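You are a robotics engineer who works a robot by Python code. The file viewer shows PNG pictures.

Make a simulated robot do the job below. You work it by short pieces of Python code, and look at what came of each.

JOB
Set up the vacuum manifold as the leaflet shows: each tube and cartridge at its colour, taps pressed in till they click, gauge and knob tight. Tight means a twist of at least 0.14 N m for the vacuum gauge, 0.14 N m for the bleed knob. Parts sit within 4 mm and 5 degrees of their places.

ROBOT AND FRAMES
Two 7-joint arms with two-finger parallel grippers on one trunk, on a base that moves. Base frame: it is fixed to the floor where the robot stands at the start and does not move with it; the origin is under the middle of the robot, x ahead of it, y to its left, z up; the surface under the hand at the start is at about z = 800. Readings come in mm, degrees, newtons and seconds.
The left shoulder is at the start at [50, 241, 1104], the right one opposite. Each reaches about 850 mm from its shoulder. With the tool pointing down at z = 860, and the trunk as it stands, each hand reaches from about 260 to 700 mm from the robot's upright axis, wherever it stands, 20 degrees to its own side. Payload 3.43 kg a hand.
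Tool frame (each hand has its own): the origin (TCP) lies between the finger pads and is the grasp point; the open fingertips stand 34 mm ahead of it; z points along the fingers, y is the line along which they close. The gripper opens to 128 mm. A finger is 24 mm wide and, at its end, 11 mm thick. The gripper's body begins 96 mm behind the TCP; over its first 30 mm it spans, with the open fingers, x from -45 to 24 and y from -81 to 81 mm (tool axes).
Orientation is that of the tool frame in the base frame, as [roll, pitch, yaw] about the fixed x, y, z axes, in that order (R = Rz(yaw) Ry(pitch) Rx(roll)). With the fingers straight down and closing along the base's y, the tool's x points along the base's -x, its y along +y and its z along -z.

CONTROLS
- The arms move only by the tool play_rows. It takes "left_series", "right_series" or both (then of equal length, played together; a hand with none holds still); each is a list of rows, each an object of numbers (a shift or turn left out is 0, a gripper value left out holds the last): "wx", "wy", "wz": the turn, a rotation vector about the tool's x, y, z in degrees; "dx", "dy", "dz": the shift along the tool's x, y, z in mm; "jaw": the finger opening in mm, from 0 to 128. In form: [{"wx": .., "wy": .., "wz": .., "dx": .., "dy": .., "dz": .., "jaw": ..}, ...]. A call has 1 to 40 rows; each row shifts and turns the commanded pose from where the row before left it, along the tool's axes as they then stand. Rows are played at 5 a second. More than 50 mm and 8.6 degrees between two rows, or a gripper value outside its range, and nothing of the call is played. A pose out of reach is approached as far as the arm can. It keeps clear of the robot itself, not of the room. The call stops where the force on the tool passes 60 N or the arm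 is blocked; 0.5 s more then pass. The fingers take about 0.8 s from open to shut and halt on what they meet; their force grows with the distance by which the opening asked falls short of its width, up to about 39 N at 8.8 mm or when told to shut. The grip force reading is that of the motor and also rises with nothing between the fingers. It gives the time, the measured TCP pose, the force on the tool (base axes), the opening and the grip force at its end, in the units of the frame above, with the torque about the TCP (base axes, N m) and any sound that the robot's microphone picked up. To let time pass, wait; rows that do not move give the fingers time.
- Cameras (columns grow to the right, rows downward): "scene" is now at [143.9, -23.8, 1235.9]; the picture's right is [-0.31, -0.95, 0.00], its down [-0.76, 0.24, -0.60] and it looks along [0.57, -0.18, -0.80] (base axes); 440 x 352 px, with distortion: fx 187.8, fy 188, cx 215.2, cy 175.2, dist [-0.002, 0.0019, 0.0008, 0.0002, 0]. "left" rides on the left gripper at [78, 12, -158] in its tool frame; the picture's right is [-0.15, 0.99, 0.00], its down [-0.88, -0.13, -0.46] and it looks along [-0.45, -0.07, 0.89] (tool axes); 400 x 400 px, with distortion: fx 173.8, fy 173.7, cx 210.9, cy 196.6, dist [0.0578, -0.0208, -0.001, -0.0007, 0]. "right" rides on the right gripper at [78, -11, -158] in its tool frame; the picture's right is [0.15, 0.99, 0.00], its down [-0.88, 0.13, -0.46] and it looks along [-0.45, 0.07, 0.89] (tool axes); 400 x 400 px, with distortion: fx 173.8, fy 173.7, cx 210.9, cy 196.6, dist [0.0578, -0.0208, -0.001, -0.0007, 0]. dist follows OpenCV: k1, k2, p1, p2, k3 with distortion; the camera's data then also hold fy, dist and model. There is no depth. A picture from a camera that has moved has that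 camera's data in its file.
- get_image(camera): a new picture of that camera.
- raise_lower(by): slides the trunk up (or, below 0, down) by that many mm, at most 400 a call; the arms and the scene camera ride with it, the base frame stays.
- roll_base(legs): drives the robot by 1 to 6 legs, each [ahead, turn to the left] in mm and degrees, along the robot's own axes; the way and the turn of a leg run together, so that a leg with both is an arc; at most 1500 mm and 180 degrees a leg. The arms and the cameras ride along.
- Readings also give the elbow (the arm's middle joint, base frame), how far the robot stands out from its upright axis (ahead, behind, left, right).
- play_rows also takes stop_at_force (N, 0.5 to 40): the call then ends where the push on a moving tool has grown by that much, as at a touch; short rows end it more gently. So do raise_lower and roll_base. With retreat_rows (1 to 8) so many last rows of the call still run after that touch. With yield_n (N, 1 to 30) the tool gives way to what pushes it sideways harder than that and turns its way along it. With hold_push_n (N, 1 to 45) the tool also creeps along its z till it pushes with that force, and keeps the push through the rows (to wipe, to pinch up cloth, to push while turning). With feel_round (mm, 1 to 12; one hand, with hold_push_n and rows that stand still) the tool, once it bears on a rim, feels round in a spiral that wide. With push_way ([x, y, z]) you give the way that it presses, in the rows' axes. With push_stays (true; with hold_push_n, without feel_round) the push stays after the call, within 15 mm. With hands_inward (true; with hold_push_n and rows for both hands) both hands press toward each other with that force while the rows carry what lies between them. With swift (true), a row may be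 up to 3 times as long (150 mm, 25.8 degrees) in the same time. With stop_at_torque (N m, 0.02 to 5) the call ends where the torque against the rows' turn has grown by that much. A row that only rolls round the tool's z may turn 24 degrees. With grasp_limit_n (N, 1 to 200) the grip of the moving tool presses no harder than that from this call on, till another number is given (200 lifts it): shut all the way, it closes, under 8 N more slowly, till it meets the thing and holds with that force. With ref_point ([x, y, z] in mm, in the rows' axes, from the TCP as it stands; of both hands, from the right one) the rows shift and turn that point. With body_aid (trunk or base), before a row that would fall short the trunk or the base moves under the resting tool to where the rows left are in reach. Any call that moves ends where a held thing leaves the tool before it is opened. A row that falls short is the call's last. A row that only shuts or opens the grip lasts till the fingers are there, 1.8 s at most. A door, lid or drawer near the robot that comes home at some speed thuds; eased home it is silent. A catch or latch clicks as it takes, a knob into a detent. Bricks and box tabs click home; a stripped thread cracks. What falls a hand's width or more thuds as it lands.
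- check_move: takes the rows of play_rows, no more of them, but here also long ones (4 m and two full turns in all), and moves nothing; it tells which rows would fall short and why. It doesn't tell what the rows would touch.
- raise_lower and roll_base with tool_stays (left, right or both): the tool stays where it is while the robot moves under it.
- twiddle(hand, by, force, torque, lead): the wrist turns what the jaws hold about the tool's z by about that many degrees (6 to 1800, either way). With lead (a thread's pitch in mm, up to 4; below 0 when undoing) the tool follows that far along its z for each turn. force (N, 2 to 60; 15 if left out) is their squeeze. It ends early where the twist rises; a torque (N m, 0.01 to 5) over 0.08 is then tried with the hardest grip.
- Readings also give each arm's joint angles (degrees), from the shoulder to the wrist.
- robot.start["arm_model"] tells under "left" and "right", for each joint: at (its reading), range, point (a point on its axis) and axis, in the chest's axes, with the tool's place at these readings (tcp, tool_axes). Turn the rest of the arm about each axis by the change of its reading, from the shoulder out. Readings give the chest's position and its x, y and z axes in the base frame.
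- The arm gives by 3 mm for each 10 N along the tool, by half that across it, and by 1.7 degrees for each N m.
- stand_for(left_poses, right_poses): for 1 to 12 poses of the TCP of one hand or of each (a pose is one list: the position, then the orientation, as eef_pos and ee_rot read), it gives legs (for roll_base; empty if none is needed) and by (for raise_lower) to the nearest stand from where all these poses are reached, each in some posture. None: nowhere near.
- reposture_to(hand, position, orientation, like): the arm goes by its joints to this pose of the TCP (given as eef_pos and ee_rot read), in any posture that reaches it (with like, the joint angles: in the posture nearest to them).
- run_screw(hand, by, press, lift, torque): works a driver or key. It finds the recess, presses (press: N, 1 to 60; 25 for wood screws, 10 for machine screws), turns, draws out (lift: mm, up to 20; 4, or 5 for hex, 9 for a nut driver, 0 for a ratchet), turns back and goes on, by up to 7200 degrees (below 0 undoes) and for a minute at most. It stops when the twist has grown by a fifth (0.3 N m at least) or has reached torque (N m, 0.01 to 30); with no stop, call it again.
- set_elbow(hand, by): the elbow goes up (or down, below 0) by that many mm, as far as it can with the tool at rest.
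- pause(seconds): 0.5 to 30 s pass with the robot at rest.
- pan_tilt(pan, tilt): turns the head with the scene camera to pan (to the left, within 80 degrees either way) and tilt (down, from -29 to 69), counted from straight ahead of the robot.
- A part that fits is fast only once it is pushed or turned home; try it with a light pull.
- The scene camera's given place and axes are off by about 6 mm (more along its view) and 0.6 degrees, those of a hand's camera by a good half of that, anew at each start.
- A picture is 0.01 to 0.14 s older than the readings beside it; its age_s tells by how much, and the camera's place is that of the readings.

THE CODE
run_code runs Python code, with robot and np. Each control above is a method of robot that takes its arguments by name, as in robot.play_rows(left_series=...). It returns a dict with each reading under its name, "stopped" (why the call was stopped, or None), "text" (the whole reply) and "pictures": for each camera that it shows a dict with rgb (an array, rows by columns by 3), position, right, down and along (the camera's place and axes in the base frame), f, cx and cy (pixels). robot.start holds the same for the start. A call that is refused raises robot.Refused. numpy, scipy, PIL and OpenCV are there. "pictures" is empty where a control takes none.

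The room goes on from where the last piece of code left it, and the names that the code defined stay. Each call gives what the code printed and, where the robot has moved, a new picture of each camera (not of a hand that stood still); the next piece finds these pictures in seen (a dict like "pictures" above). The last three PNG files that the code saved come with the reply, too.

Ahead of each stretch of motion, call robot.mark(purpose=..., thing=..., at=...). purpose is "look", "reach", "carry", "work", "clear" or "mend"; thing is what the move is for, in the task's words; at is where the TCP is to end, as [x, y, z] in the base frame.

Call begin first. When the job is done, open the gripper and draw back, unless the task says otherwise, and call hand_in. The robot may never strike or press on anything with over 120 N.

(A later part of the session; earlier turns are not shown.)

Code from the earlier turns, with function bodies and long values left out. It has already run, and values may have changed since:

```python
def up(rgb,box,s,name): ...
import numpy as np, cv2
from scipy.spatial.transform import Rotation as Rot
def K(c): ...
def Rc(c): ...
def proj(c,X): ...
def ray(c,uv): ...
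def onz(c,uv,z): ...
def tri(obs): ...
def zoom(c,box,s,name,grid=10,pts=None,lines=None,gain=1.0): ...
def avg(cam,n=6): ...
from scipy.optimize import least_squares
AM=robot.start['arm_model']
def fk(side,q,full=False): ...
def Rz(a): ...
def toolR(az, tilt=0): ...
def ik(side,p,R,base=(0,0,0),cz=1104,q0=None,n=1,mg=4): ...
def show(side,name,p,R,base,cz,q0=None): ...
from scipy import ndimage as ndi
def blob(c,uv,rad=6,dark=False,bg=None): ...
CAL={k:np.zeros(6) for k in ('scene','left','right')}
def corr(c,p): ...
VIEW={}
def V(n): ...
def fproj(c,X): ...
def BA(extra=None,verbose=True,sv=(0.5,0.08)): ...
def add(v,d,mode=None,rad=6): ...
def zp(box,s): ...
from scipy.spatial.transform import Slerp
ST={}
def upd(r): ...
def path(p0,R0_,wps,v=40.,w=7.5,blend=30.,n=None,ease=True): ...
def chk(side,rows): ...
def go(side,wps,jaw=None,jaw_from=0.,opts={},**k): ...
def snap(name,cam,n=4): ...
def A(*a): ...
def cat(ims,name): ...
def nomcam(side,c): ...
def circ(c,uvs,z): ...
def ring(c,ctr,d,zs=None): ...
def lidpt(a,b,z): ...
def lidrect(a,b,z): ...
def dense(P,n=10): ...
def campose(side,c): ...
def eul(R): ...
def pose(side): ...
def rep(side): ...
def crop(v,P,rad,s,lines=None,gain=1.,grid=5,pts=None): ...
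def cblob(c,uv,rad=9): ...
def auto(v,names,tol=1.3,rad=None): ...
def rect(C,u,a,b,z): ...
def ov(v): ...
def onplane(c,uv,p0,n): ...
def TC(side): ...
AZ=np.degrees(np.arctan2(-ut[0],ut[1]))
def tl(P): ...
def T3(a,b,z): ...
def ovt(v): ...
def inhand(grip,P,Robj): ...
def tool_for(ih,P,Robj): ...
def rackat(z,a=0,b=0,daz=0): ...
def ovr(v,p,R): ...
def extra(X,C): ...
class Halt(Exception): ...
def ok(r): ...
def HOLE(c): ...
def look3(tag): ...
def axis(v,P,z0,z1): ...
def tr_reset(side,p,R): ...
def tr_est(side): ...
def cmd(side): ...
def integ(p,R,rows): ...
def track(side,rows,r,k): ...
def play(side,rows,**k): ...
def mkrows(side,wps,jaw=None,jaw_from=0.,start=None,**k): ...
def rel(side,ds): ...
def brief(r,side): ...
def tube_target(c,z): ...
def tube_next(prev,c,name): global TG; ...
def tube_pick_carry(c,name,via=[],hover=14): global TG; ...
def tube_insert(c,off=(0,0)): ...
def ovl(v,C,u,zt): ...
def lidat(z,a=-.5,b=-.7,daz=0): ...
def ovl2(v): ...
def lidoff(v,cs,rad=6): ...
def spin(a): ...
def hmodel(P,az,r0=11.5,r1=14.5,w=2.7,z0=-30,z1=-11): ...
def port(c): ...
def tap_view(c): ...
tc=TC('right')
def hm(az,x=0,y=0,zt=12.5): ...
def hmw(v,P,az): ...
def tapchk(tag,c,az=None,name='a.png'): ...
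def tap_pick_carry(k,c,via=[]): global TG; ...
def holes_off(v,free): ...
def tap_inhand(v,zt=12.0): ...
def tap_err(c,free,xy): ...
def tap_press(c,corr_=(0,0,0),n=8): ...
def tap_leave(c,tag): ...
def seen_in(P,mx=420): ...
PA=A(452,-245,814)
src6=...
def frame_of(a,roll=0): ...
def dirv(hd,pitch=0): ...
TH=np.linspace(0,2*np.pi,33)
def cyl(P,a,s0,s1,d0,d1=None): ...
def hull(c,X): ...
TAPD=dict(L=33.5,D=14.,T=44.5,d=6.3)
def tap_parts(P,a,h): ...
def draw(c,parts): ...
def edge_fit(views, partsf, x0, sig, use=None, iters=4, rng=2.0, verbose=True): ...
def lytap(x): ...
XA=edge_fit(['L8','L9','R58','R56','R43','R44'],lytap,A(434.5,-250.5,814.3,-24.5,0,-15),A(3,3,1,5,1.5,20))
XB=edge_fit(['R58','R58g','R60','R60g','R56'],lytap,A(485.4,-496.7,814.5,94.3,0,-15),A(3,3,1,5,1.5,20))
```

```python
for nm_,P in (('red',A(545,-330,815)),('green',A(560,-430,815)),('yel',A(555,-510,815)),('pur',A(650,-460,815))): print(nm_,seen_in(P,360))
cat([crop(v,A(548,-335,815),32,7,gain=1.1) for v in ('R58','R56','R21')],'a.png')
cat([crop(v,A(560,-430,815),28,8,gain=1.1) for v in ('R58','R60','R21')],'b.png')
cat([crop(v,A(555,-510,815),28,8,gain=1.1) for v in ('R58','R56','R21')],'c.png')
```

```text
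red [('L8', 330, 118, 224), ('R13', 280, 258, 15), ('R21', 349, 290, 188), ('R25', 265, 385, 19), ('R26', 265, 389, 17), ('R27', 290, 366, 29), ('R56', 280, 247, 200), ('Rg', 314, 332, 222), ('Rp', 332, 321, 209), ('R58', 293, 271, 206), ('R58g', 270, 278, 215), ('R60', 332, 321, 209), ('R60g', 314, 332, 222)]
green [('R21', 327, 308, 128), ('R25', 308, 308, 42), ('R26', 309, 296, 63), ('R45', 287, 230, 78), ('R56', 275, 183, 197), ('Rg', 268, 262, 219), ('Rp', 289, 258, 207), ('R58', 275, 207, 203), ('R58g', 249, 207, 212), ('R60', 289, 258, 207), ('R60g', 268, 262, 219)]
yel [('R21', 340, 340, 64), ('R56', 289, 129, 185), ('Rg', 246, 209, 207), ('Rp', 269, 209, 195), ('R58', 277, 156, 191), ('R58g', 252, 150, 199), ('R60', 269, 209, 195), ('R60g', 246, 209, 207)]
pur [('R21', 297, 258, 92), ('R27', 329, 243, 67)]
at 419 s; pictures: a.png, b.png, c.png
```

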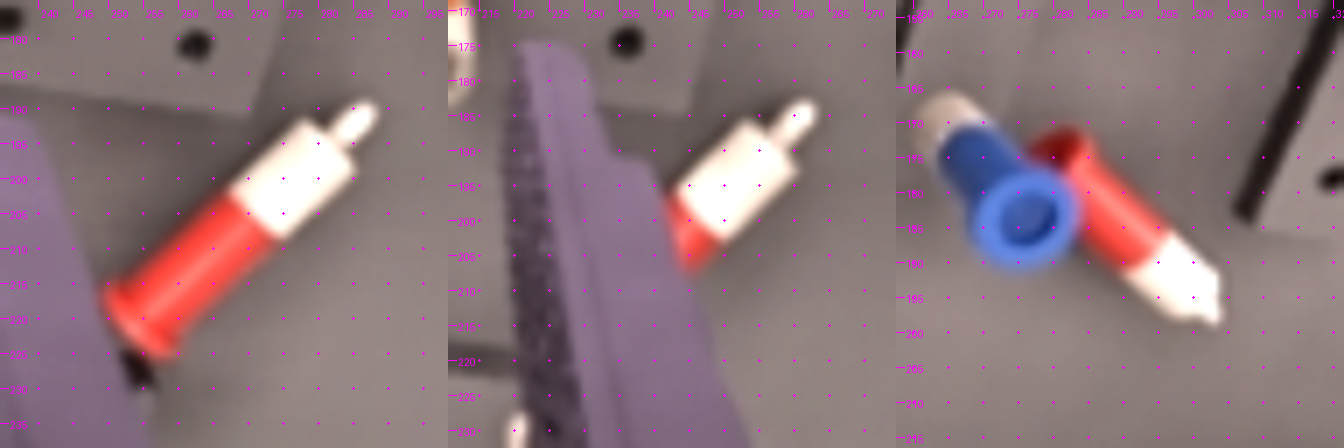

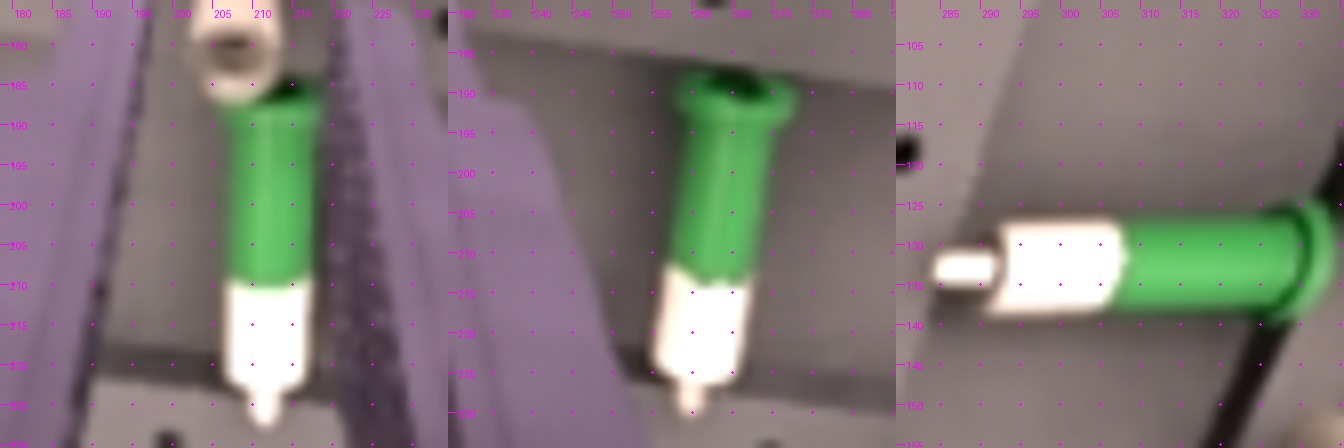

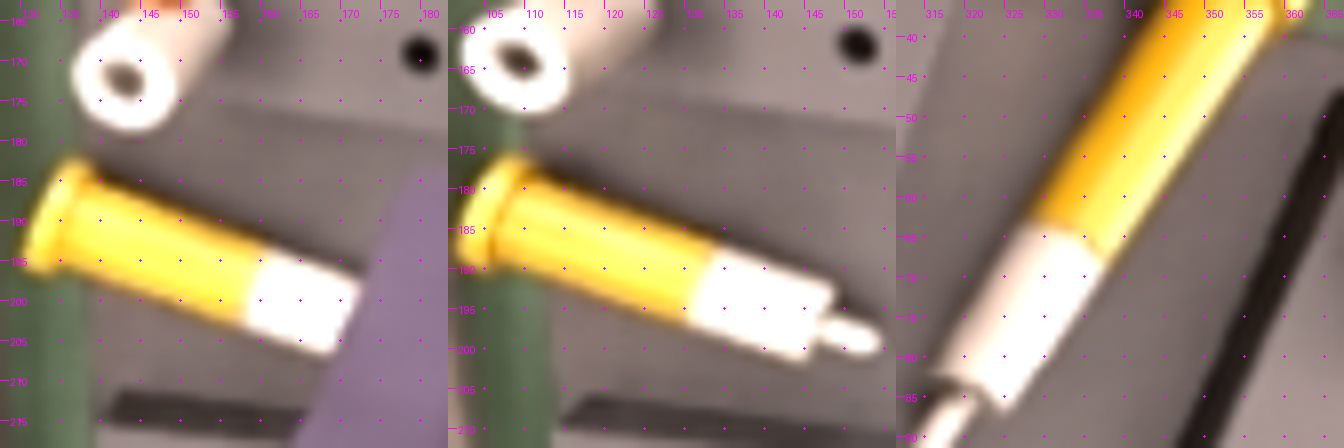

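```python
CD=dict(F=18.5,t=3.5,D=14.,L=60.,T=71.,d=5.6)
def cart_parts(P,a,m=None):
    m=CD if m is None else m
    return [cyl(P,a,0,m['t'],m['F']),cyl(P,a,m['t'],m['L'],m['D']),np.r_[cyl(P,a,m['L'],m['T']-2,m['d']),cyl(P,a,m['T']-2,m['T'],m['d'],2.5)]]
def lyc(x):
    m=None if len(x)==5 else dict(zip(('F','t','D','L','T','d'),x[5:]))
    return cart_parts(A(*x[:3]),dirv(x[3],x[4]),m)
g0=onz(V('R60'),(265.3,189),816); g1=onz(V('R60'),(259.8,230.3),813.5); print(g0,g1,np.linalg.norm(g1-g0))
r0=onz(V('R60'),(301.5,225),816); r1=onz(V('R60'),(340,192.8),813.5); print(r0,r1,np.linalg.norm(r1-r0))
y0=onz(V('R56'),(105,183),816); y1=onz(V('R56'),(154.3,199.5),813.5); print(y0,y1,np.linalg.norm(y1-y0))
hdg=lambda a,b:np.degrees(np.arctan2(b[1]-a[1],b[0]-a[0]))
dims=list(CD.values()); sg=A(3,3,1.5,4,1.5,1,1,1,3,3,1)
XC={}
for c,a,b,vs in (('g',g0,g1,['R60','R60g','R58','R21']),('r',r0,r1,['R60','R58','R60g']),('y',y0,y1,['R56','R58','R21'])):
    XC[c]=edge_fit(vs,lyc,np.r_[a,hdg(a,b),-2,dims],sg)
cat([crop(v,A(*XC[c][:3])+dirv(XC[c][3])*35,34,6,lines=draw(V(v),lyc(XC[c])),grid=0) for c,v in (('g','R60'),('g','R21'),('r','R60'),('y','R56'))],'a.png')
cat([crop(v,A(655,-465,815),38,7,gain=1.1) for v in ('R21','R27')]+[crop('S61',A(655,-465,815),22,12)],'b.png')
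```

```text
[ 527.19 -430.05  816.  ] [ 604.53 -411.93  813.5 ] 79.47259337149153
[ 578.18 -349.41  816.  ] [ 512.28 -317.2   813.5 ] 73.39378942329748
[ 558.13 -544.61  816.  ] [ 573.22 -474.09  813.5 ] 72.15548095825147
[ 527.43 -428.77  811.68    9.62   10.58   17.72    3.5    15.43   60.05   70.43    5.49] n 266 rms 1.21
[ 576.14 -349.73  816.54  151.5    -3.07   19.42    3.68   14.95   60.58   71.42    5.37] n 331 rms 0.67
[ 556.46 -542.58  818.03   76.71   -2.29   20.29    3.     14.98   57.52   70.47    5.06] n 384 rms 0.6
at 419 s; pictures: a.png, b.png
```

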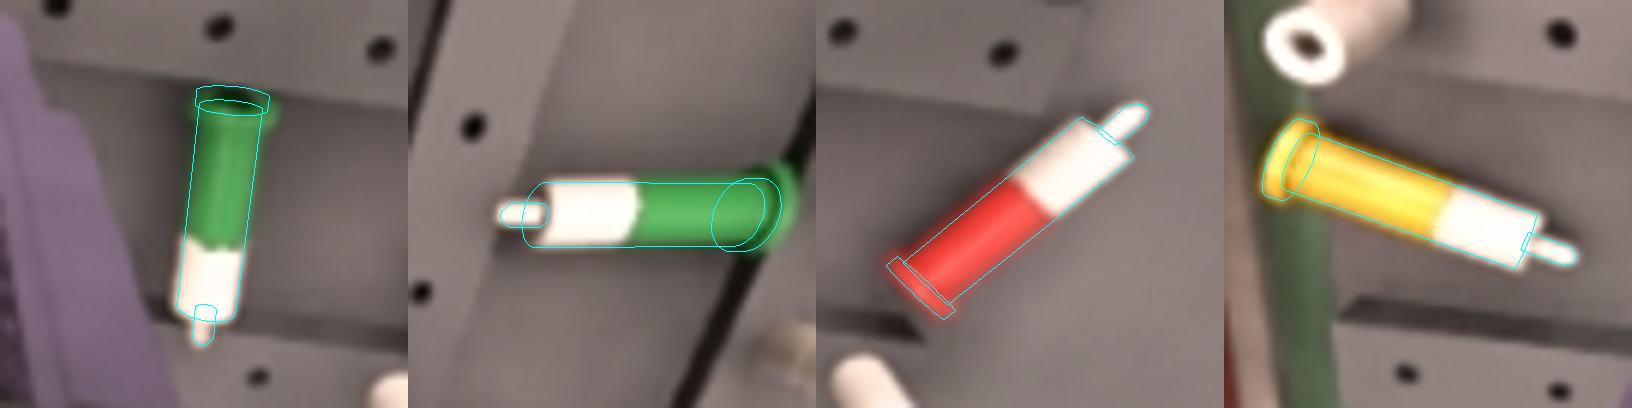

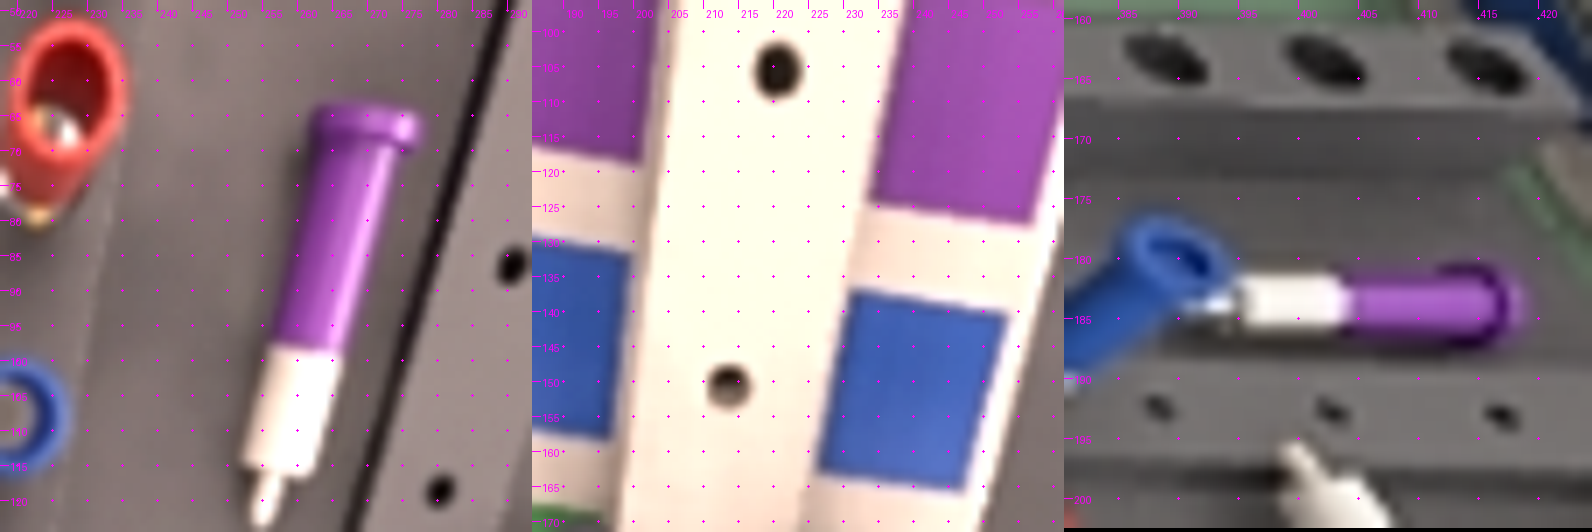

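```python
CD.update(F=19.5,t=3.5,D=14.7,L=60.,T=71.,d=5.3)
gt=tri([(V('R60'),(259.8,230.0)),(V('R21'),(284.5,133)),(V('S61'),(399.6,195.8)),(V('R58'),(211.5,227.0))]); print(gt)
gm=tri([(V('R60'),(261.5,212.3)),(V('R21'),(306.3,132.7)),(V('S61'),(406.5,206.6)),(V('R58'),(212,209.3))]); print(gm)
XC['g']=edge_fit(['R60','R60g','R58','R21'],lyc,A(528,-429.5,817,11,4.5),A(3,3,1,4,3))
XC['r']=edge_fit(['R60','R60g','R58'],lyc,XC['r'][:5],A(3,3,1,4,1))
XC['y']=edge_fit(['R56','R58','R21'],lyc,XC['y'][:5],A(3,3,1,4,1))
p0=onz(V('R21'),(269.3,63.7),816.5); p1=onz(V('R21'),(254.8,123.5),814); print(p0,p1,np.linalg.norm(p1-p0))
XC['p']=edge_fit(['R21'],lyc,np.r_[p0,hdg(p0,p1),-2.3],A(3,3,.5,4,.5))
cat([crop(v,A(*XC[c][:3])+dirv(XC[c][3])*35,34,6,lines=draw(V(v),lyc(XC[c])),grid=0) for c,v in (('g','R60'),('g','R21'),('p','R21'),('p','S61'))],'a.png')
# holders, mat and bin outlines
z=zp((120,60),5)
for nm_,uv,zz in (('tap holder FL',(329.5,176.5),817.7),('tap holder BL',(323,193.5),817.7),('tap holder FR',(197,157.5),817.7),('cart holder FL',(304,233),819.6),('cart holder FR',(192,219),819.6),('mat FR',(196.5,128.5),807),('table FR',(182,113),800),('bin',(162.5,140),875),('bin',(162,200),875)):
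    print(nm_,onz(V('R60'),uv,zz))
print(AM['right']['range'])
```

```text
(array([ 596.87, -417.13,  823.82]), [0.1, 0.3, 0.4, 0.6])
(array([ 565.11, -423.22,  820.88]), [1.0, 1.4, 1.1, 1.1])
[ 526.49 -429.73  816.28   10.22    6.5 ] n 276 rms 1.17
[ 575.8  -349.81  816.79  151.57   -3.  ] n 327 rms 0.69
[ 556.38 -542.76  818.13   76.67   -2.39] n 371 rms 0.59
[ 647.8 -492.7  816.5] [ 642.54 -421.04  814.  ] 71.89520403215015
[ 646.07 -491.74  815.29   93.58   -2.68] n 122 rms 1.13
tap holder FL [ 490.24 -348.69  817.7 ]
tap holder BL [ 516.87 -344.49  817.7 ]
tap holder FR [ 499.91 -538.89  817.7 ]
cart holder FL [ 590.54 -341.23  819.6 ]
cart holder FR [ 600.56 -530.34  819.6 ]
mat FR [ 464.8  -546.03  807.  ]
table FR [ 450.95 -568.01  800.  ]
bin [ 474.56 -573.67  875.  ]
bin [ 542.61 -569.36  875.  ]
[[-66.0, 170.0], [-23.0, 147.0], [-147.0, 147.0], [2.0, 144.0], [-164.0, 164.0], [-115.0, 115.0], [-172.0, 172.0]]
at 419 s; pictures: a.png
```

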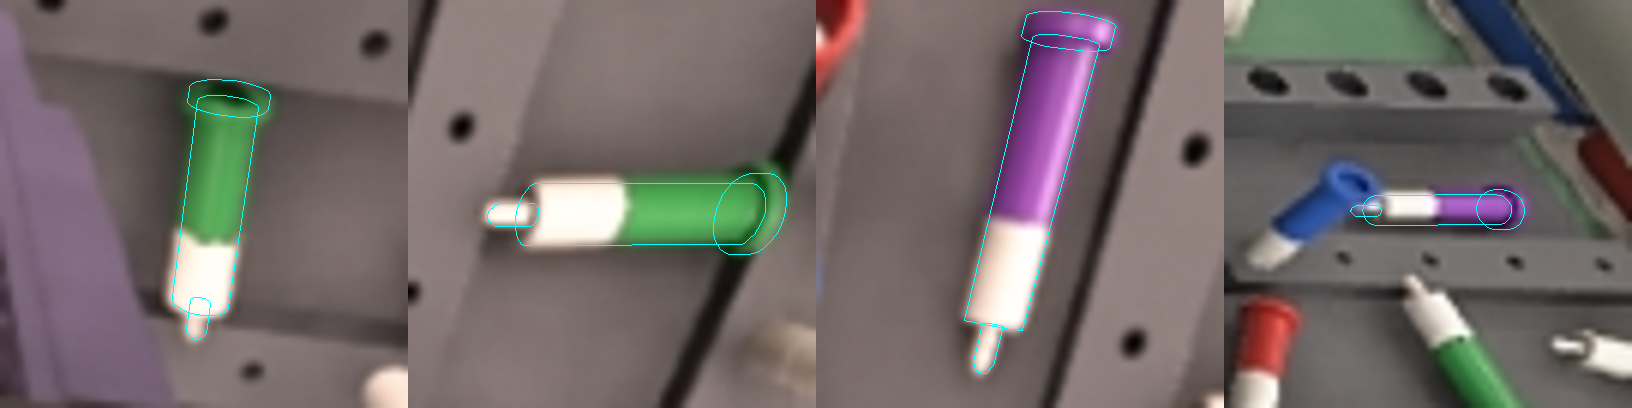

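```python
def grip_pose(P,hd,pitch,tau,s_c,zlow=808.7,flip=False):
    # s_c: place along the axis of the finger's lowest corner
    R=toolR(hd,tau); C=P+dirv(hd,pitch)*s_c; C[2]=zlow; p=C-R@A(-12,0,34)
    return p,(R@Rz(180) if flip else R)
def ins_pose(gp,P,a,top,app):
    # gp: grip pose; P,a: part's top and axis then; top: where the top is to be; app: azimuth toward which the fingers point
    p,R=gp; at=R.T@a; Pt=R.T@(P-p); tilt=np.degrees(np.arccos(at[2]))
    Q=toolR(app+180,-tilt) if at[0]<0 else toolR(app,tilt)
    return top-Q@Pt,Q
XA=A(434.7,-250.3,814.2,-25,0,-20); XB=A(485.0,-496.0,814.2,93.8,0,-20)
qn=A(*ST['right_joint angles']); print(qn,ST['chest position'])
def best(p,R,base,cz,n=6):
    o=ik('right',p,R,base,cz,q0=qn,n=n); rg=np.array(AM['right']['range']); o=[(np.minimum(q-rg[:,0],rg[:,1]-q).min(),q) for e,q in o if e<1]
    return o
def row(nm,p,R,base,cz):
    o=best(p,R,base,cz); print('  %-12s'%nm,p.round(),[np.round(q).astype(int).tolist() for m,q in o[:3]] if o else 'NO')
for base in [(145,48,22),(145,48,2)]:
    print(base)
    for tau in (15,30,45):
        gp=grip_pose(XA[:3],XA[3],0,tau,-2); row('A%d'%tau,*gp,base,1154)
        for app in (60,106): row(' ins b %d'%app,*ins_pose(gp,XA[:3],dirv(XA[3]),A(*port('b')[:2],963),app),base,1154)
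        gp=grip_pose(XB[:3],XB[3],0,tau,-2); row('B%d'%tau,*gp,base,1154)
```

```text
[ 97.7  13.3 -82.7  90.3  97.6 -99.1  82.2] [147.6, 48.6, 1151.9]
(145, 48, 22)
  A15          [ 414. -241.  838.] NO
   ins b 60    [548. 143. 985.] NO
   ins b 106   [567. 141. 985.] [[34, 54, -41, 112, 122, -48, 118], [34, 54, -40, 112, -58, 49, -61], [55, 62, -68, 112, -39, 38, -75]]
  B15          [ 486. -518.  838.] [[101, 128, -107, 84, 98, -87, -115], [115, 51, 107, 84, 63, 71, -15], [73, 123, -103, 84, -62, 71, 59]]
  A30          [ 408. -238.  832.] NO
   ins b 60    [551. 149. 992.] NO
   ins b 106   [565. 147. 992.] [[58, 57, -60, 116, 112, -49, 137], [46, 52, -44, 116, -75, 58, -39], [73, 60, -78, 116, -59, 42, -48]]
  B30          [ 487. -525.  832.] [[108, 120, -115, 62, 110, -97, -129], [124, 67, 113, 62, 44, 83, -2], [88, 116, -115, 62, -53, 87, 46]]
  A45          [ 403. -236.  824.] NO
   ins b 60    [555. 155. 998.] [[-53, 141, 55, 139, -129, 43, 82], [105, 47, -102, 139, -126, 58, 68], [77, 46, -74, 139, 53, -73, -125]]
   ins b 106   [563. 155. 998.] [[82, 53, -79, 115, 107, -55, 153], [60, 46, -51, 115, -84, 71, -24], [90, 54, -88, 115, -69, 51, -29]]
  B45          [ 487. -530.  824.] [[156, 94, 120, 25, 7, 105, 18], [19, 86, -115, 25, 19, 105, 15]]
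(145, 48, 2)
  A15          [ 414. -241.  838.] NO
   ins b 60    [548. 143. 985.] [[4, -2, -29, 131, 31, -66, 158], [22, 21, -47, 131, -153, 51, 9], [37, 31, -62, 131, -160, 44, 30]]
   ins b 106   [567. 141. 985.] [[54, 27, -58, 92, 121, -58, 115], [51, 25, -54, 92, -63, 61, -63], [63, 31, -71, 92, -46, 51, -72]]
  B15          [ 486. -518.  838.] [[85, 94, -102, 81, 108, -78, -109], [111, 27, 125, 81, 57, 67, -1], [77, 94, -94, 81, -71, 78, 71]]
  A30          [ 408. -238.  832.] NO
   ins b 60    [551. 149. 992.] [[17, -8, -31, 129, 24, -90, 168], [42, 20, -54, 129, -145, 71, 22], [80, 32, -89, 129, -147, 49, 57]]
   ins b 106   [565. 147. 992.] [[66, 26, -66, 95, 112, -60, 130], [61, 24, -58, 95, -74, 65, -48], [76, 29, -80, 95, -56, 52, -55]]
  B30          [ 487. -525.  832.] [[71, 86, -95, 59, 127, -86, -126], [95, 35, 122, 59, 67, 93, 1], [75, 86, -99, 59, -53, 86, 53]]
  A45          [ 403. -236.  824.] NO
   ins b 60    [555. 155. 998.] [[105, 23, -103, 121, -118, 45, 57], [81, 23, -80, 121, 57, -65, -137]]
   ins b 106   [563. 155. 998.] [[81, 22, -77, 94, 109, -63, 142], [77, 21, -72, 94, -75, 67, -37], [90, 23, -88, 94, -62, 56, -42]]
  B45          [ 487. -530.  824.] [[52, 67, -67, 20, 124, -109, -142], [75, 53, 143, 21, 67, 111, 18], [62, 68, -98, 20, -35, 107, 35]]
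at 419 s; pictures: none, as the robot has not moved
```

```python
p_,R_,pts_=fk('right',qn,True)
for i,a in enumerate(pts_): print(i,a.round(1))
print(p_.round(1),R_.T@(pts_[5]-p_),R_.T@(pts_[6]-p_))
print(np.linalg.norm(pts_[3]-pts_[1]),np.linalg.norm(pts_[5]-pts_[3]))
for q4 in (2,20,60,100,130,140):
    q=qn.copy(); q[3]=q4; a=fk('right',q,True)[2]; print(q4,np.linalg.norm(a[5]-a[1]).round())
print(ST['text'])
```

```text
0 [  50.  -176.7    0. ]
1 [  50.  -241.1    0. ]
2 [ 139.8 -262.4   12.2]
3 [ 353.2 -293.1   43.7]
4 [ 392.1 -204.7   61.2]
5 [433.7  -7.6  93.1]
6 [433.7  -7.7  38.1]
[ 433.7   -8.1 -142.9] [  -0.04   -0.02 -236.  ] [  -0.01   -0.04 -181.  ]
310.679009068405 300.666212477657
2 611.0
20 608.0
60 548.0
100 423.0
130 294.0
140 246.0
time: 419.2
left_eef_pos: [464.8, 410.5, 915.3]
left_ee_rot: [-180.0, -68.0, -67.8]
left_force: [-0.7, -0.6, 0.9]
left_moment: [-0.01, 0.03, -0.03]
left_width: 128.2
left_gripper_force: 0.0
left_joint angles: [79.2, 70.0, -103.2, 92.1, -18.0, 60.8, -105.1]
left_elbow: [107.4, 600.2, 1124.8]
right_eef_pos: [550.3, 203.6, 1009.0]
right_ee_rot: [-179.8, 0.0, -162.0]
right_force: [0.5, -0.6, 0.4]
right_moment: [0.01, 0.01, -0.02]
right_width: 27.3
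right_gripper_force: 0.1
right_joint angles: [97.7, 13.3, -82.7, 90.3, 97.6, -99.1, 82.2]
right_elbow: [583.3, -88.7, 1195.7]
right joints allow a turn about the tool's z of: [90.0, -250.0]
trunk travel left (down, up): [-323.0, 78.0]
robot x, y, heading: [147.8, 50.4, 22.0]
stands out: [513.0, 280.0, 586.0, 351.0]
chest position: [147.6, 48.6, 1151.9]
chest axes: [[0.9266, 0.376, 0.0], [-0.376, 0.9266, 0.0001], [0.0, -0.0001, 1.0]]
head pan, tilt: [-17.8, 53.0]
stops so far: 1
at 419 s; pictures: none, as the robot has not moved
```

```python
def grip_pose(P,hd,pitch,tau,s_lead,zlow=808.7):
    # s_lead: place along the part's axis of the finger's leading end corner
    R=toolR(hd,tau); C=P+dirv(hd,pitch)*s_lead; C[2]=zlow+24*np.sin(np.radians(tau)); return C-R@A(-12,0,34),R
def PL(p,R): return [round(float(x),1) for x in list(p)+list(eul(R))]
def posesA(tau):
    gp=grip_pose(XA[:3],XA[3],0,tau,8); return [gp,(gp[0]+[0,0,50],gp[1]),ins_pose(gp,XA[:3],dirv(XA[3]),A(*port('b')[:2],963),106),(A(*port('b')[:2],985),toolR(16.5))]
def posesB(tau):
    gp=grip_pose(XB[:3],XB[3],0,tau,8); return [gp,ins_pose(gp,XB[:3],dirv(XB[3]),A(*port('p')[:2],963),106),(A(*port('p')[:2],985),toolR(16.5))]
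for tau in (0,8,15):
    r=robot.stand_for(right_poses=[PL(*x) for x in posesA(tau)+posesB(15)]); print(tau,{k:v for k,v in r.items() if k in('legs','by','text')})
for base,cz in [((146,48,2),1154),((146,48,2),1222),((116,42,2),1222)]:
    print(base,cz)
    for tau in (0,8,15):
        for i,x in enumerate(posesA(tau)[:3]): row('A%d_%d'%(tau,i),*x,base,cz)
    row('vert',*posesA(0)[3],base,cz)
```

```text
code111:10: UserWarning: Gimbal lock detected. Setting third angle to zero since it is not possible to uniquely determine all angles.
  r=robot.stand_for(right_poses=[PL(*x) for x in posesA(tau)+posesB(15)]); print(tau,{k:v for k,v in r.items() if k in('legs','by','text')})
0 {'text': 'legs: [[-75.0, 0.0]]\nby: 0.0', 'legs': [[-75.0, 0.0]], 'by': 0.0}
8 {'text': 'legs: [[0.0, -45.0], [-106.1, 0.0], [0.0, 45.0]]\nby: 0.0', 'legs': [[0.0, -45.0], [-106.1, 0.0], [0.0, 45.0]], 'by': 0.0}
15 {'text': 'legs: [[0.0, -26.6], [-167.7, 0.0], [0.0, 41.6]]\nby: 0.0', 'legs': [[0.0, -26.6], [-167.7, 0.0], [0.0, 41.6]], 'by': 0.0}
(146, 48, 2) 1154
  A0_0         [ 431. -249.  843.] [[116, 80, -137, 140, 76, -73, 87], [13, 76, -28, 140, -109, 91, -98], [105, 82, -125, 140, 76, -76, 86]]
  A0_1         [ 431. -249.  893.] NO
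  A0_2         [568. 137. 967.] [[42, 23, -51, 85, 131, -61, 98], [38, 20, -45, 85, -55, 65, -79], [56, 30, -74, 85, -25, 52, -96]]
  A8_0         [ 427. -247.  844.] NO
  A8_1         [ 427. -247.  894.] NO
  A8_2         [568. 136. 972.] [[47, 26, -55, 88, 126, -59, 106], [46, 25, -52, 88, -56, 61, -73], [58, 31, -71, 88, -37, 51, -83]]
  A15_0        [ 423. -245.  845.] NO
  A15_1        [ 423. -245.  895.] NO
  A15_2        [569. 135. 975.] [[51, 27, -56, 91, 120, -60, 114], [50, 26, -54, 91, -62, 61, -65], [60, 31, -69, 91, -48, 52, -72]]
  vert         [560. 164. 985.] [[96, -6, -85, 75, 95, -96, 67], [93, -6, -81, 75, -89, 99, -113], [95, -6, -84, 75, 94, -97, 67]]
(146, 48, 2) 1222
  A0_0         [ 431. -249.  843.] [[72, 79, -106, 134, 63, -70, 88], [10, 73, -38, 134, -121, 83, -100], [75, 78, -109, 134, 63, -69, 88]]
  A0_1         [ 431. -249.  893.] [[78, 82, -101, 139, 71, -76, 86], [17, 77, -36, 139, -112, 87, -98], [80, 82, -103, 139, 71, -76, 86]]
  A0_2         [568. 137. 967.] [[40, 22, -57, 75, 136, -63, 85], [36, 19, -50, 75, -51, 66, -92], [49, 25, -72, 75, -28, 58, -103]]
  A8_0         [ 427. -247.  844.] NO
  A8_1         [ 427. -247.  894.] NO
  A8_2         [568. 136. 972.] [[44, 24, -59, 81, 129, -60, 94], [38, 21, -49, 81, -60, 65, -82], [48, 27, -67, 81, -43, 56, -90]]
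  A15_0        [ 423. -245.  845.] NO
  A15_1        [ 423. -245.  895.] NO
  A15_2        [569. 135. 975.] [[49, 27, -63, 85, 124, -57, 102], [45, 25, -57, 85, -61, 60, -76], [54, 29, -71, 85, -47, 53, -82]]
  vert         [560. 164. 985.] [[90, -5, -90, 77, 90, -90, 68], [87, -5, -87, 77, -94, 93, -113], [89, -5, -89, 77, 89, -91, 68]]
(116, 42, 2) 1222
  A0_0         [ 431. -249.  843.] [[72, 74, -102, 129, 66, -71, 87], [18, 68, -42, 129, -120, 87, -102], [77, 74, -109, 129, 67, -69, 87]]
  A0_1         [ 431. -249.  893.] [[77, 77, -98, 133, 74, -77, 85], [27, 72, -43, 133, -111, 91, -99], [81, 77, -103, 133, 74, -76, 85]]
  A0_2         [568. 137. 967.] [[44, 17, -56, 65, 136, -67, 84], [41, 15, -51, 65, -49, 70, -94], [48, 20, -65, 65, -34, 64, -101]]
  A8_0         [ 427. -247.  844.] [[69, 75, -103, 136, 53, -72, 96], [14, 69, -43, 136, -132, 86, -96], [-56, 143, 7, 136, 47, -35, 133]]
  A8_1         [ 427. -247.  894.] NO
  A8_2         [568. 136. 972.] [[48, 21, -60, 71, 132, -63, 91], [42, 16, -48, 71, -60, 69, -84], [51, 22, -66, 71, -42, 60, -92]]
  A15_0        [ 423. -245.  845.] [[86, 71, -127, 140, 41, -71, 109], [11, 69, -44, 140, -143, 87, -91], [-60, 143, 9, 140, 34, -46, 146]]
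  A15_1        [ 423. -245.  895.] NO
  A15_2        [569. 135. 975.] [[51, 22, -62, 76, 126, -61, 99], [49, 21, -59, 76, -58, 63, -79], [58, 25, -73, 76, -43, 56, -86]]
  vert         [560. 164. 985.] [[90, -8, -90, 68, 90, -90, 61], [87, -8, -86, 68, -95, 93, -119], [87, -8, -85, 68, 85, -93, 61]]
at 419 s; pictures: scene
```

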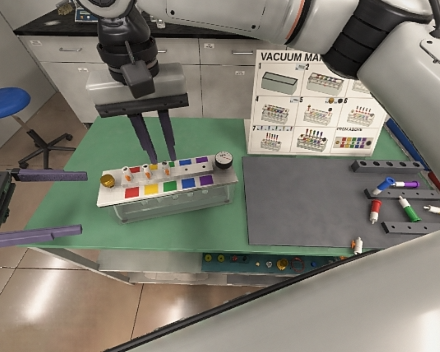

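```python
def eul(R):
    import warnings
    with warnings.catch_warnings():
        warnings.simplefilter('ignore'); return Rot.from_matrix(R).as_euler('xyz',degrees=True).round(2)
base=(107,42,2); cz=1154
def seq(nm,poses,q):
    for i,(p,R) in enumerate(poses):
        e,q=ik('right',p,R,base,cz,q0=q); print('  %-8s'%(nm+str(i)),p.round(),'e %.1f'%e,np.round(q).astype(int).tolist())
    return q
qv=ik('right',A(560,40,1008),toolR(-2),base,cz,q0=qn)[1]; print(qv.round())
qpick=A(72,74,-102,129,66,-71,87); qins=A(44,17,-56,65,136,-67,84)
gp=grip_pose(XA[:3],XA[3],0,0,8); seq('A',[(gp[0]+[0,0,80],gp[1]),gp],qpick)
seq('Ains',[ins_pose(gp,XA[:3],dirv(XA[3]),A(*port('b')[:2],963),106.5)],qins)
seq('tw',[(A(*port('b')[:2],985),toolR(a)) for a in (37,90,140,196)],qv)
gp=grip_pose(XB[:3],XB[3],0,0,8); seq('B',[gp],A(85,94,-102,81,108,-78,-109))
for c,tau in (('r',10),('y',10),('g',17),('p',10)):
    x=XC[c]; gp=grip_pose(x[:3],x[3],x[4],tau,30); seq(c,[gp],A(85,94,-102,81,90,-78,-10-x[3])); seq(c+'ins',[ins_pose(gp,x[:3],dirv(x[3],x[4]),A(*port(c)[:2],1020),106.5)],qins)
seq('blue',[(A(605,-355,890),toolR(3)),(A(*port('b')[:2],1045),toolR(16))],qv)
```

```text
[ 97.  14. -83.  87.  97. -99.  78.]
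  A0       [ 431. -249.  923.] e 0.0 [89, 78, -88, 135, 91, -91, 83]
  A1       [ 431. -249.  843.] e 0.0 [79, 77, -96, 133, 77, -80, 84]
  Ains0    [568. 137. 967.] e 0.0 [49, 19, -55, 72, 137, -65, 93]
  tw0      [560. 164. 985.] e 0.0 [96, -9, -85, 64, 94, -96, 38]
  tw1      [560. 164. 985.] e 0.0 [96, -9, -84, 64, 93, -97, -15]
  tw2      [560. 164. 985.] e 0.0 [95, -9, -84, 64, 92, -97, -65]
  tw3      [560. 164. 985.] e 0.0 [95, -9, -84, 64, 92, -97, -121]
  B0       [ 485. -500.  843.] e 0.0 [87, 90, -100, 94, 89, -76, -89]
  r0       [ 565. -344.  844.] e 0.0 [87, 65, -100, 86, 97, -84, -129]
  rins0    [ 533.  258. 1009.] e 0.0 [63, 9, -68, 77, 124, -49, 115]
  y0       [ 559. -531.  844.] e 0.0 [84, 76, -98, 63, 105, -77, -91]
  yins0    [ 545.  219. 1009.] e 0.0 [61, 14, -65, 80, 125, -53, 113]
  g0       [ 535. -428.  845.] e 0.0 [86, 92, -102, 107, 83, -58, 8]
  gins0    [ 556.  178. 1008.] e 0.0 [59, 19, -62, 80, 128, -57, 109]
  p0       [ 645. -480.  844.] e 0.0 [82, 55, -94, 41, 105, -83, -108]
  pins0    [ 580.   96. 1009.] e 0.0 [58, 27, -56, 80, 130, -67, 108]
  blue0    [ 605. -355.  890.] e 0.0 [86, 65, -90, 88, 89, -87, 22]
  blue1    [ 560.  164. 1045.] e 0.0 [104, -10, -84, 59, 100, -100, 57]
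at 419 s; pictures: none, as the robot has not moved
```

```python
robot.mark(purpose='reach',thing='tap',at=[431,-249,843])
r=upd(robot.roll_base(legs=[[-42,-20]],tool_stays='left')); print(r['text'])
for s in ('left','right'): tr_reset(s,*pose(s))
look3('62'); print(pose('right')[0],eul(pose('right')[1]))
```

```text
time: 423.0
left_eef_pos: [464.0, 409.6, 915.1]
left_ee_rot: [-179.4, -68.0, -68.6]
left_force: [-0.6, 0.1, 0.3]
left_moment: [-0.02, 0.01, -0.01]
left_width: 128.2
left_gripper_force: 0.0
left_joint angles: [72.8, 96.1, -102.2, 97.6, -12.5, 60.8, -112.5]
left_elbow: [120.4, 592.8, 1151.6]
right_eef_pos: [538.0, 46.3, 1007.6]
right_ee_rot: [-179.9, 0.0, 177.9]
right_force: [-0.8, -1.0, 0.7]
right_moment: [0.01, -0.02, 0.0]
right_width: 27.3
right_gripper_force: 0.1
right_joint angles: [97.4, 13.3, -82.4, 90.3, 97.4, -99.3, 82.2]
right_elbow: [467.0, -239.7, 1196.0]
trunk travel left (down, up): [-323.0, 78.0]
robot x, y, heading: [102.2, 37.4, 1.9]
stands out: [480.0, 280.0, 615.0, 351.0]
chest position: [104.1, 39.9, 1152.6]
chest axes: [[0.9994, 0.0336, 0.0], [-0.0336, 0.9994, 0.0], [0.0, 0.0, 1.0]]
head pan, tilt: [-17.8, 53.0]
stops so far: 1
[ 536.88   46.61 1008.99] [-179.95   -0.07  177.83]
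at 423 s; pictures: scene, right
```

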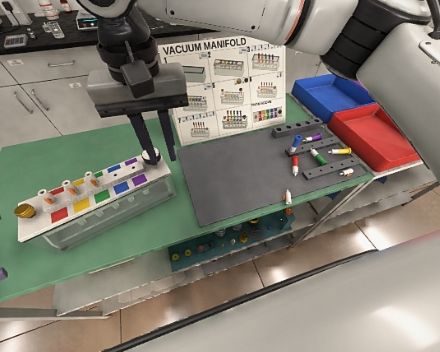

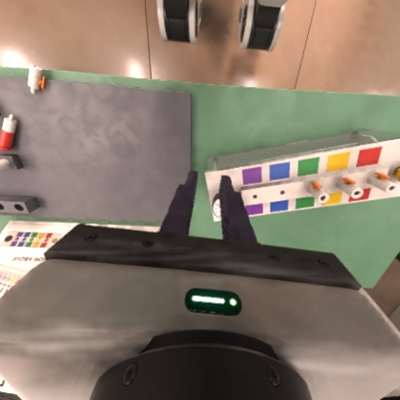

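```python
gp=grip_pose(XA[:3],XA[3],0,0,8)
rows=mkrows('right',[((490,-120,995),toolR(-12)),(gp[0]+[0,0,75],gp[1]),(gp[0]+[0,0,32],gp[1])],jaw=32,v=36,blend=35)
t=chk('right',rows+[dict(dz=33)]); print(t)
if 'every row' in t:
    ok(play('right',rows)); look3('63')
    XA2=edge_fit(['R63'],lytap,XA,A(3,3,.3,5,.3,5))
    cat([crop('R63',A(*XA[:3])+dirv(XA[3])*20,34,10,lines=draw(V('R63'),lytap(x)),grid=0) for x in (XA,XA2)],'a.png')
```

```text
every row is in reach
t 426.2 right F [-0.3, -0.3, 0.1] M [0.01, 0.03, 0.02] w 32.0 g 0.0 q [ 80.  77. -89. 133.  83. -86.  84.]
   pose [ 432.77 -250.27  873.73] [180.    -0.05 155.08] | minus cmd [ 0.34 -0.7  -0.38] [-0.    0.09 -0.09]
[ 432.71 -250.57  814.04  -24.24   -0.14  -23.25] n 67 rms 0.81
at 426 s; pictures: scene, right, a.png
```

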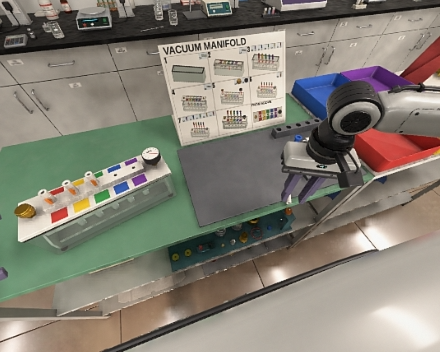

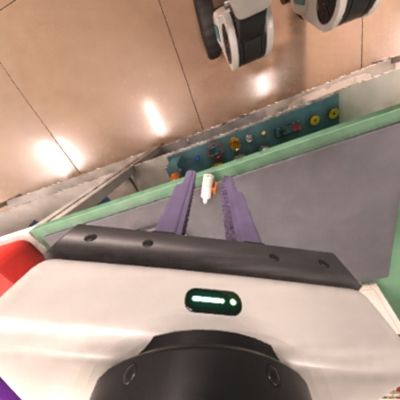

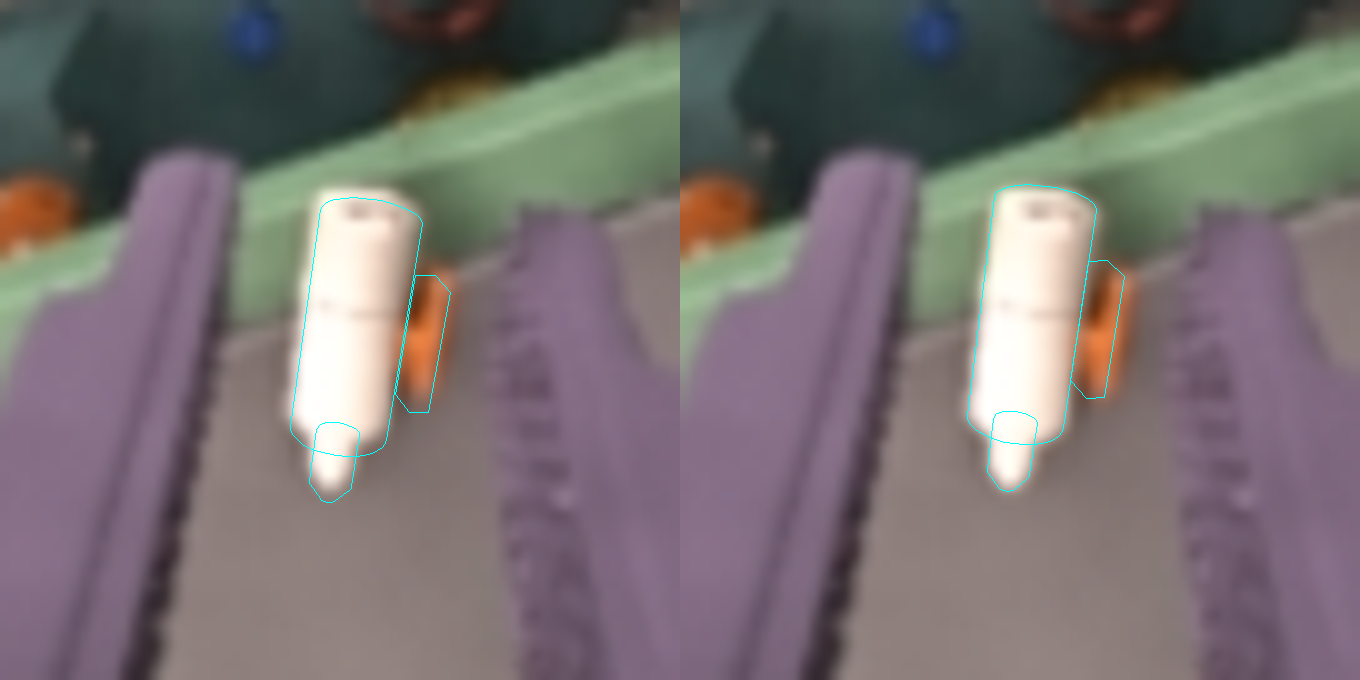

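```python
XA=XA2.copy(); gp=grip_pose(XA[:3],XA[3],0,0,8.7); print(gp[0])
r=play('right',mkrows('right',[(gp[0],gp[1])],v=9),stop_at_force=5); look3('64')
def fingers(side='right',w=None):
    p,R=pose(side); w=ST[side+'_width'] if w is None else w
    return [A(*[p+R@A(x,s*(w/2+t),z) for x in(-12,12) for t in(0,11) for z in(-9,34)]) for s in(-1,1)]
XA3=edge_fit(['R64'],lytap,XA,A(3,3,.3,5,.3,5))
p,R=pose('right'); print('top in tool',R.T@(XA3[:3]-p))
cat([crop('R64',A(*XA[:3])+dirv(XA[3])*15,34,10,lines=draw(V('R64'),lytap(XA3)+fingers()),grid=0),crop('S64',A(*XA[:3])+dirv(XA[3])*15,17,20,lines=draw(V('S64'),lytap(XA3)+fingers()),grid=0)],'a.png')
```

```text
[ 429.7  -249.21  842.7 ]
t 428.0 right F [0.0, -0.1, 0.2] M [-0.05, 0.01, 0.02] w 32.0 g 0.1 q [ 76.  76. -91. 132.  77. -82.  84.]
   pose [ 430.94 -249.2   843.33] [-179.84   -0.03  155.61] | minus cmd [0.81 0.06 0.35] [-0.09  0.1  -0.16]
[ 433.97 -249.66  813.82  -24.08   -0.36  -27.01] n 74 rms 0.77
top in tool [-2.96  0.91 29.51]
at 428 s; pictures: scene, right, a.png
```

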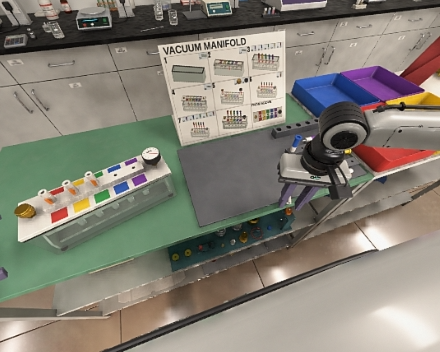

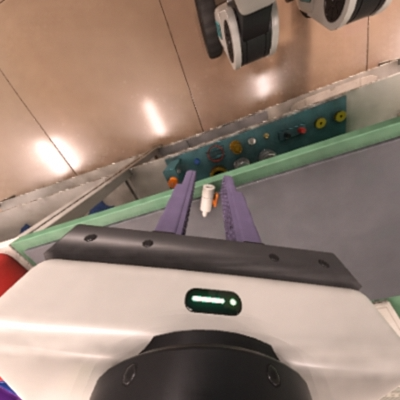

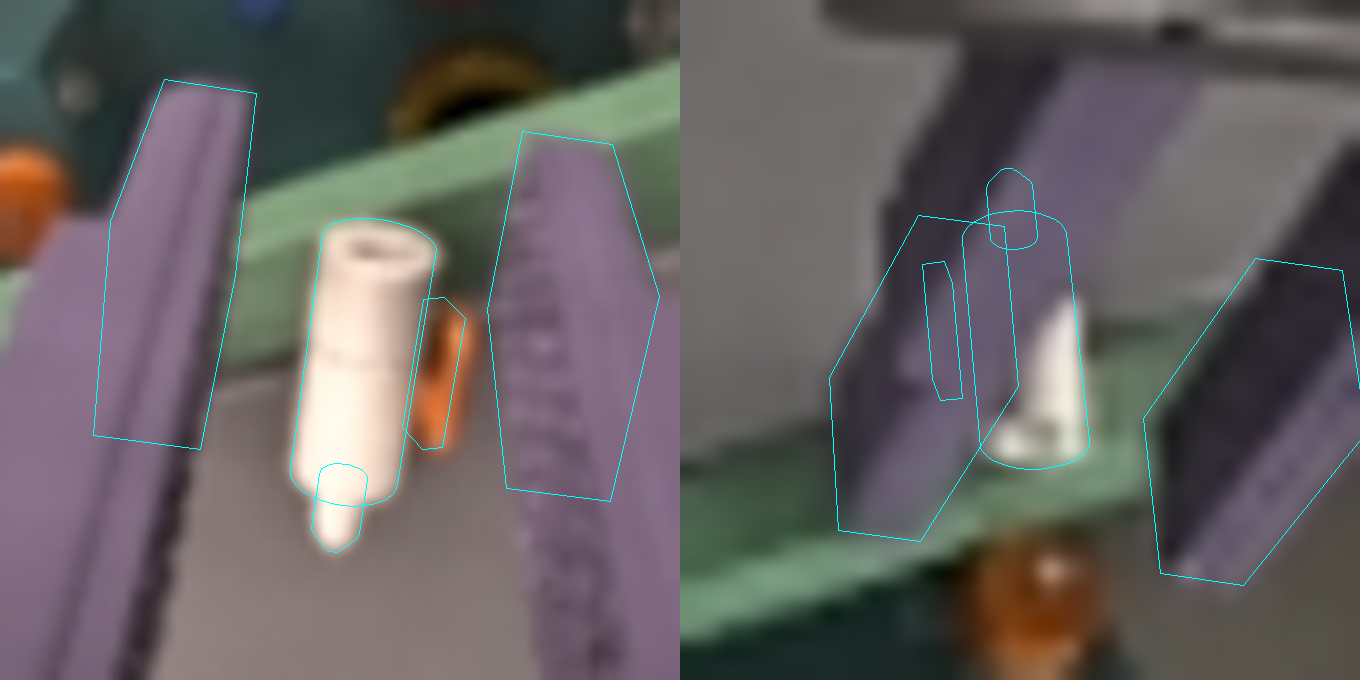

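```python
ok(play('right',[dict(dz=.8,dy=.5,jaw=20),dict(jaw=0)])); look3('65'); GA=pose('right')
if not 11<ST['right_width']<16: raise Halt('width')
H=port('b'); robot.mark(purpose='carry',thing='tap',at=[568,137,967])
ok(play('right',[dict(dz=-3),dict(dz=-6),dict(dz=-8)])); look3('66')
VIEW['T']=('tool',dict(tc,rgb=VIEW['R66'][1]['rgb'])); CAL['tool']=np.zeros(6)
def tooltap(x):
    a=A(-np.cos(np.radians(x[4]))*np.cos(np.radians(x[3])),np.cos(np.radians(x[4]))*np.sin(np.radians(x[3])),np.sin(np.radians(x[4])))
    l=A(0,1,0)-a*a[1]; l/=np.linalg.norm(l); u=np.cross(a,l); r=np.radians(x[5]); return tap_parts(A(*x[:3]),a,l*np.cos(r)+u*np.sin(r))
x0=A(-3,0,28.7,0,0,-20)
def tzoom(v,P,rad,s,parts):
    u,w=proj(tc,P)[0]; u=int(u);w=int(w); return zoom(VIEW[v][1],(u-rad,w-rad,u+rad,w+rad),s,'/tmp/t.bmp',grid=0,lines=None if parts is None else draw(tc,parts))
cat([tzoom('R65',A(-20,0,29),26,11,tooltap(x0)),tzoom('R66',A(-20,0,29),26,11,tooltap(x0)),crop('S66',A(*XA[:3])+[10,0,15],17,17,grid=0)],'a.png')
```

```text
t 429.1 right F [0.3, -0.1, -0.2] M [-0.02, 0.0, 0.04] w 13.1 g 39.1 q [ 76.  76. -91. 132.  77. -81.  84.]
   pose [ 431.07 -249.84  841.67] [-179.76   -0.06  155.63] | minus cmd [ 0.56 -0.75 -0.43] [-0.12  0.15 -0.14]
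t 430.0 right F [0.7, -0.3, -0.1] M [0.03, 0.01, -0.01] w 13.1 g 38.8 q [ 77.  77. -89. 134.  80. -84.  84.]
   pose [ 429.47 -248.36  859.33] [-179.86   -0.1   155.61] | minus cmd [-0.78  0.55  0.18] [-0.01  0.12 -0.12]
at 430 s; pictures: scene, right, a.png
```

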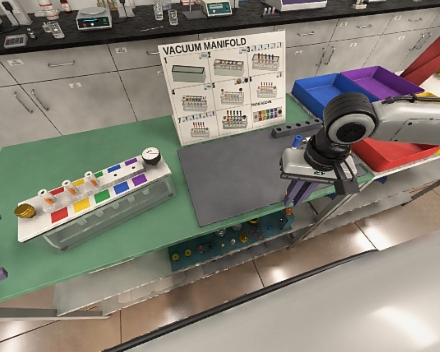

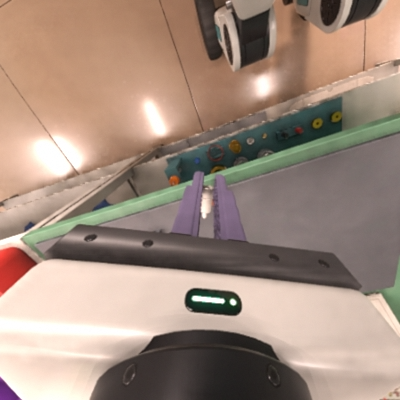

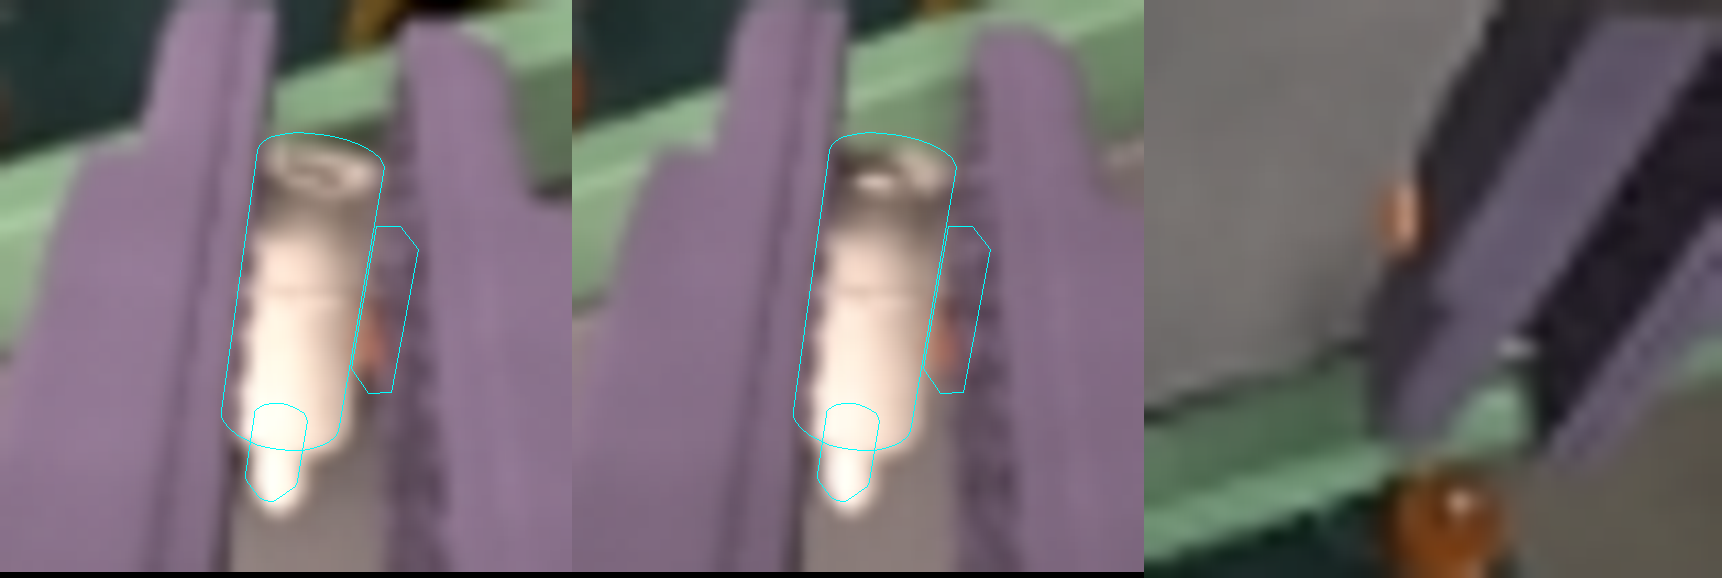

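```python
TIPA=A(-48.6,.6,27.7); RI=toolR(AZ+90+180,-90); H=port('b')
def tcp_for(tip_t,R,P): return P-R@tip_t
hov=tcp_for(TIPA,RI,H+[0,0,9]); print(hov)
p,R=cmd('right'); sl=Slerp([0,1],Rot.from_matrix([R,RI]))
rows=mkrows('right',[((455,-235,915),sl(.12).as_matrix()),((560,-40,1005),sl(.85).as_matrix()),(hov+[0,0,26],RI),(hov,RI)],v=26,w=7,blend=30)
t=chk('right',rows+[dict(dx=-18)]); print(len(rows),t)
if 'every row' in t:
    ok(play('right',rows)); look3('67')
    def tapw(top_t,a_t=A(-1,0,0),roll=-20):
        p,R=pose('right'); l=A(0,1,0); u=np.cross(a_t,l); r=np.radians(roll); return tap_parts(p+R@top_t,R@a_t,R@(l*np.cos(r)+u*np.sin(r)))
    def insview(tag,c,parts,zc=15):
        H=port(c); cat([crop(v+tag,H+[0,0,zc],rad,s,lines=draw(V(v+tag),parts)+[axis(v+tag,H,927.4,985),ring(V(v+tag),H,6.5)],grid=0) for v,rad,s in (('R',24,12),('L',22,13),('S',20,14))],'a.png')
        cat([crop(v+tag,H+[0,0,zc],rad,s) for v,rad,s in (('R',24,12),('L',22,13),('S',20,14))],'b.png')
    insview('67','b',tapw(TIPA+[44.5,0,0]))
```

```text
[567.4  137.46 985.  ]
23 every row is in reach
t 435.0 right F [0.4, 0.1, 0.3] M [-0.05, -0.02, 0.03] w 13.1 g 39.0 q [ 52.  21. -59.  74. 140. -63.  94.]
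   pose [567.87 137.4  984.31] [-69.9  -89.72  -3.63] | minus cmd [ 0.25 -0.05 -0.4 ] [ 0.03  0.22 -0.01]
at 435 s; pictures: scene, right, a.png, b.png
```

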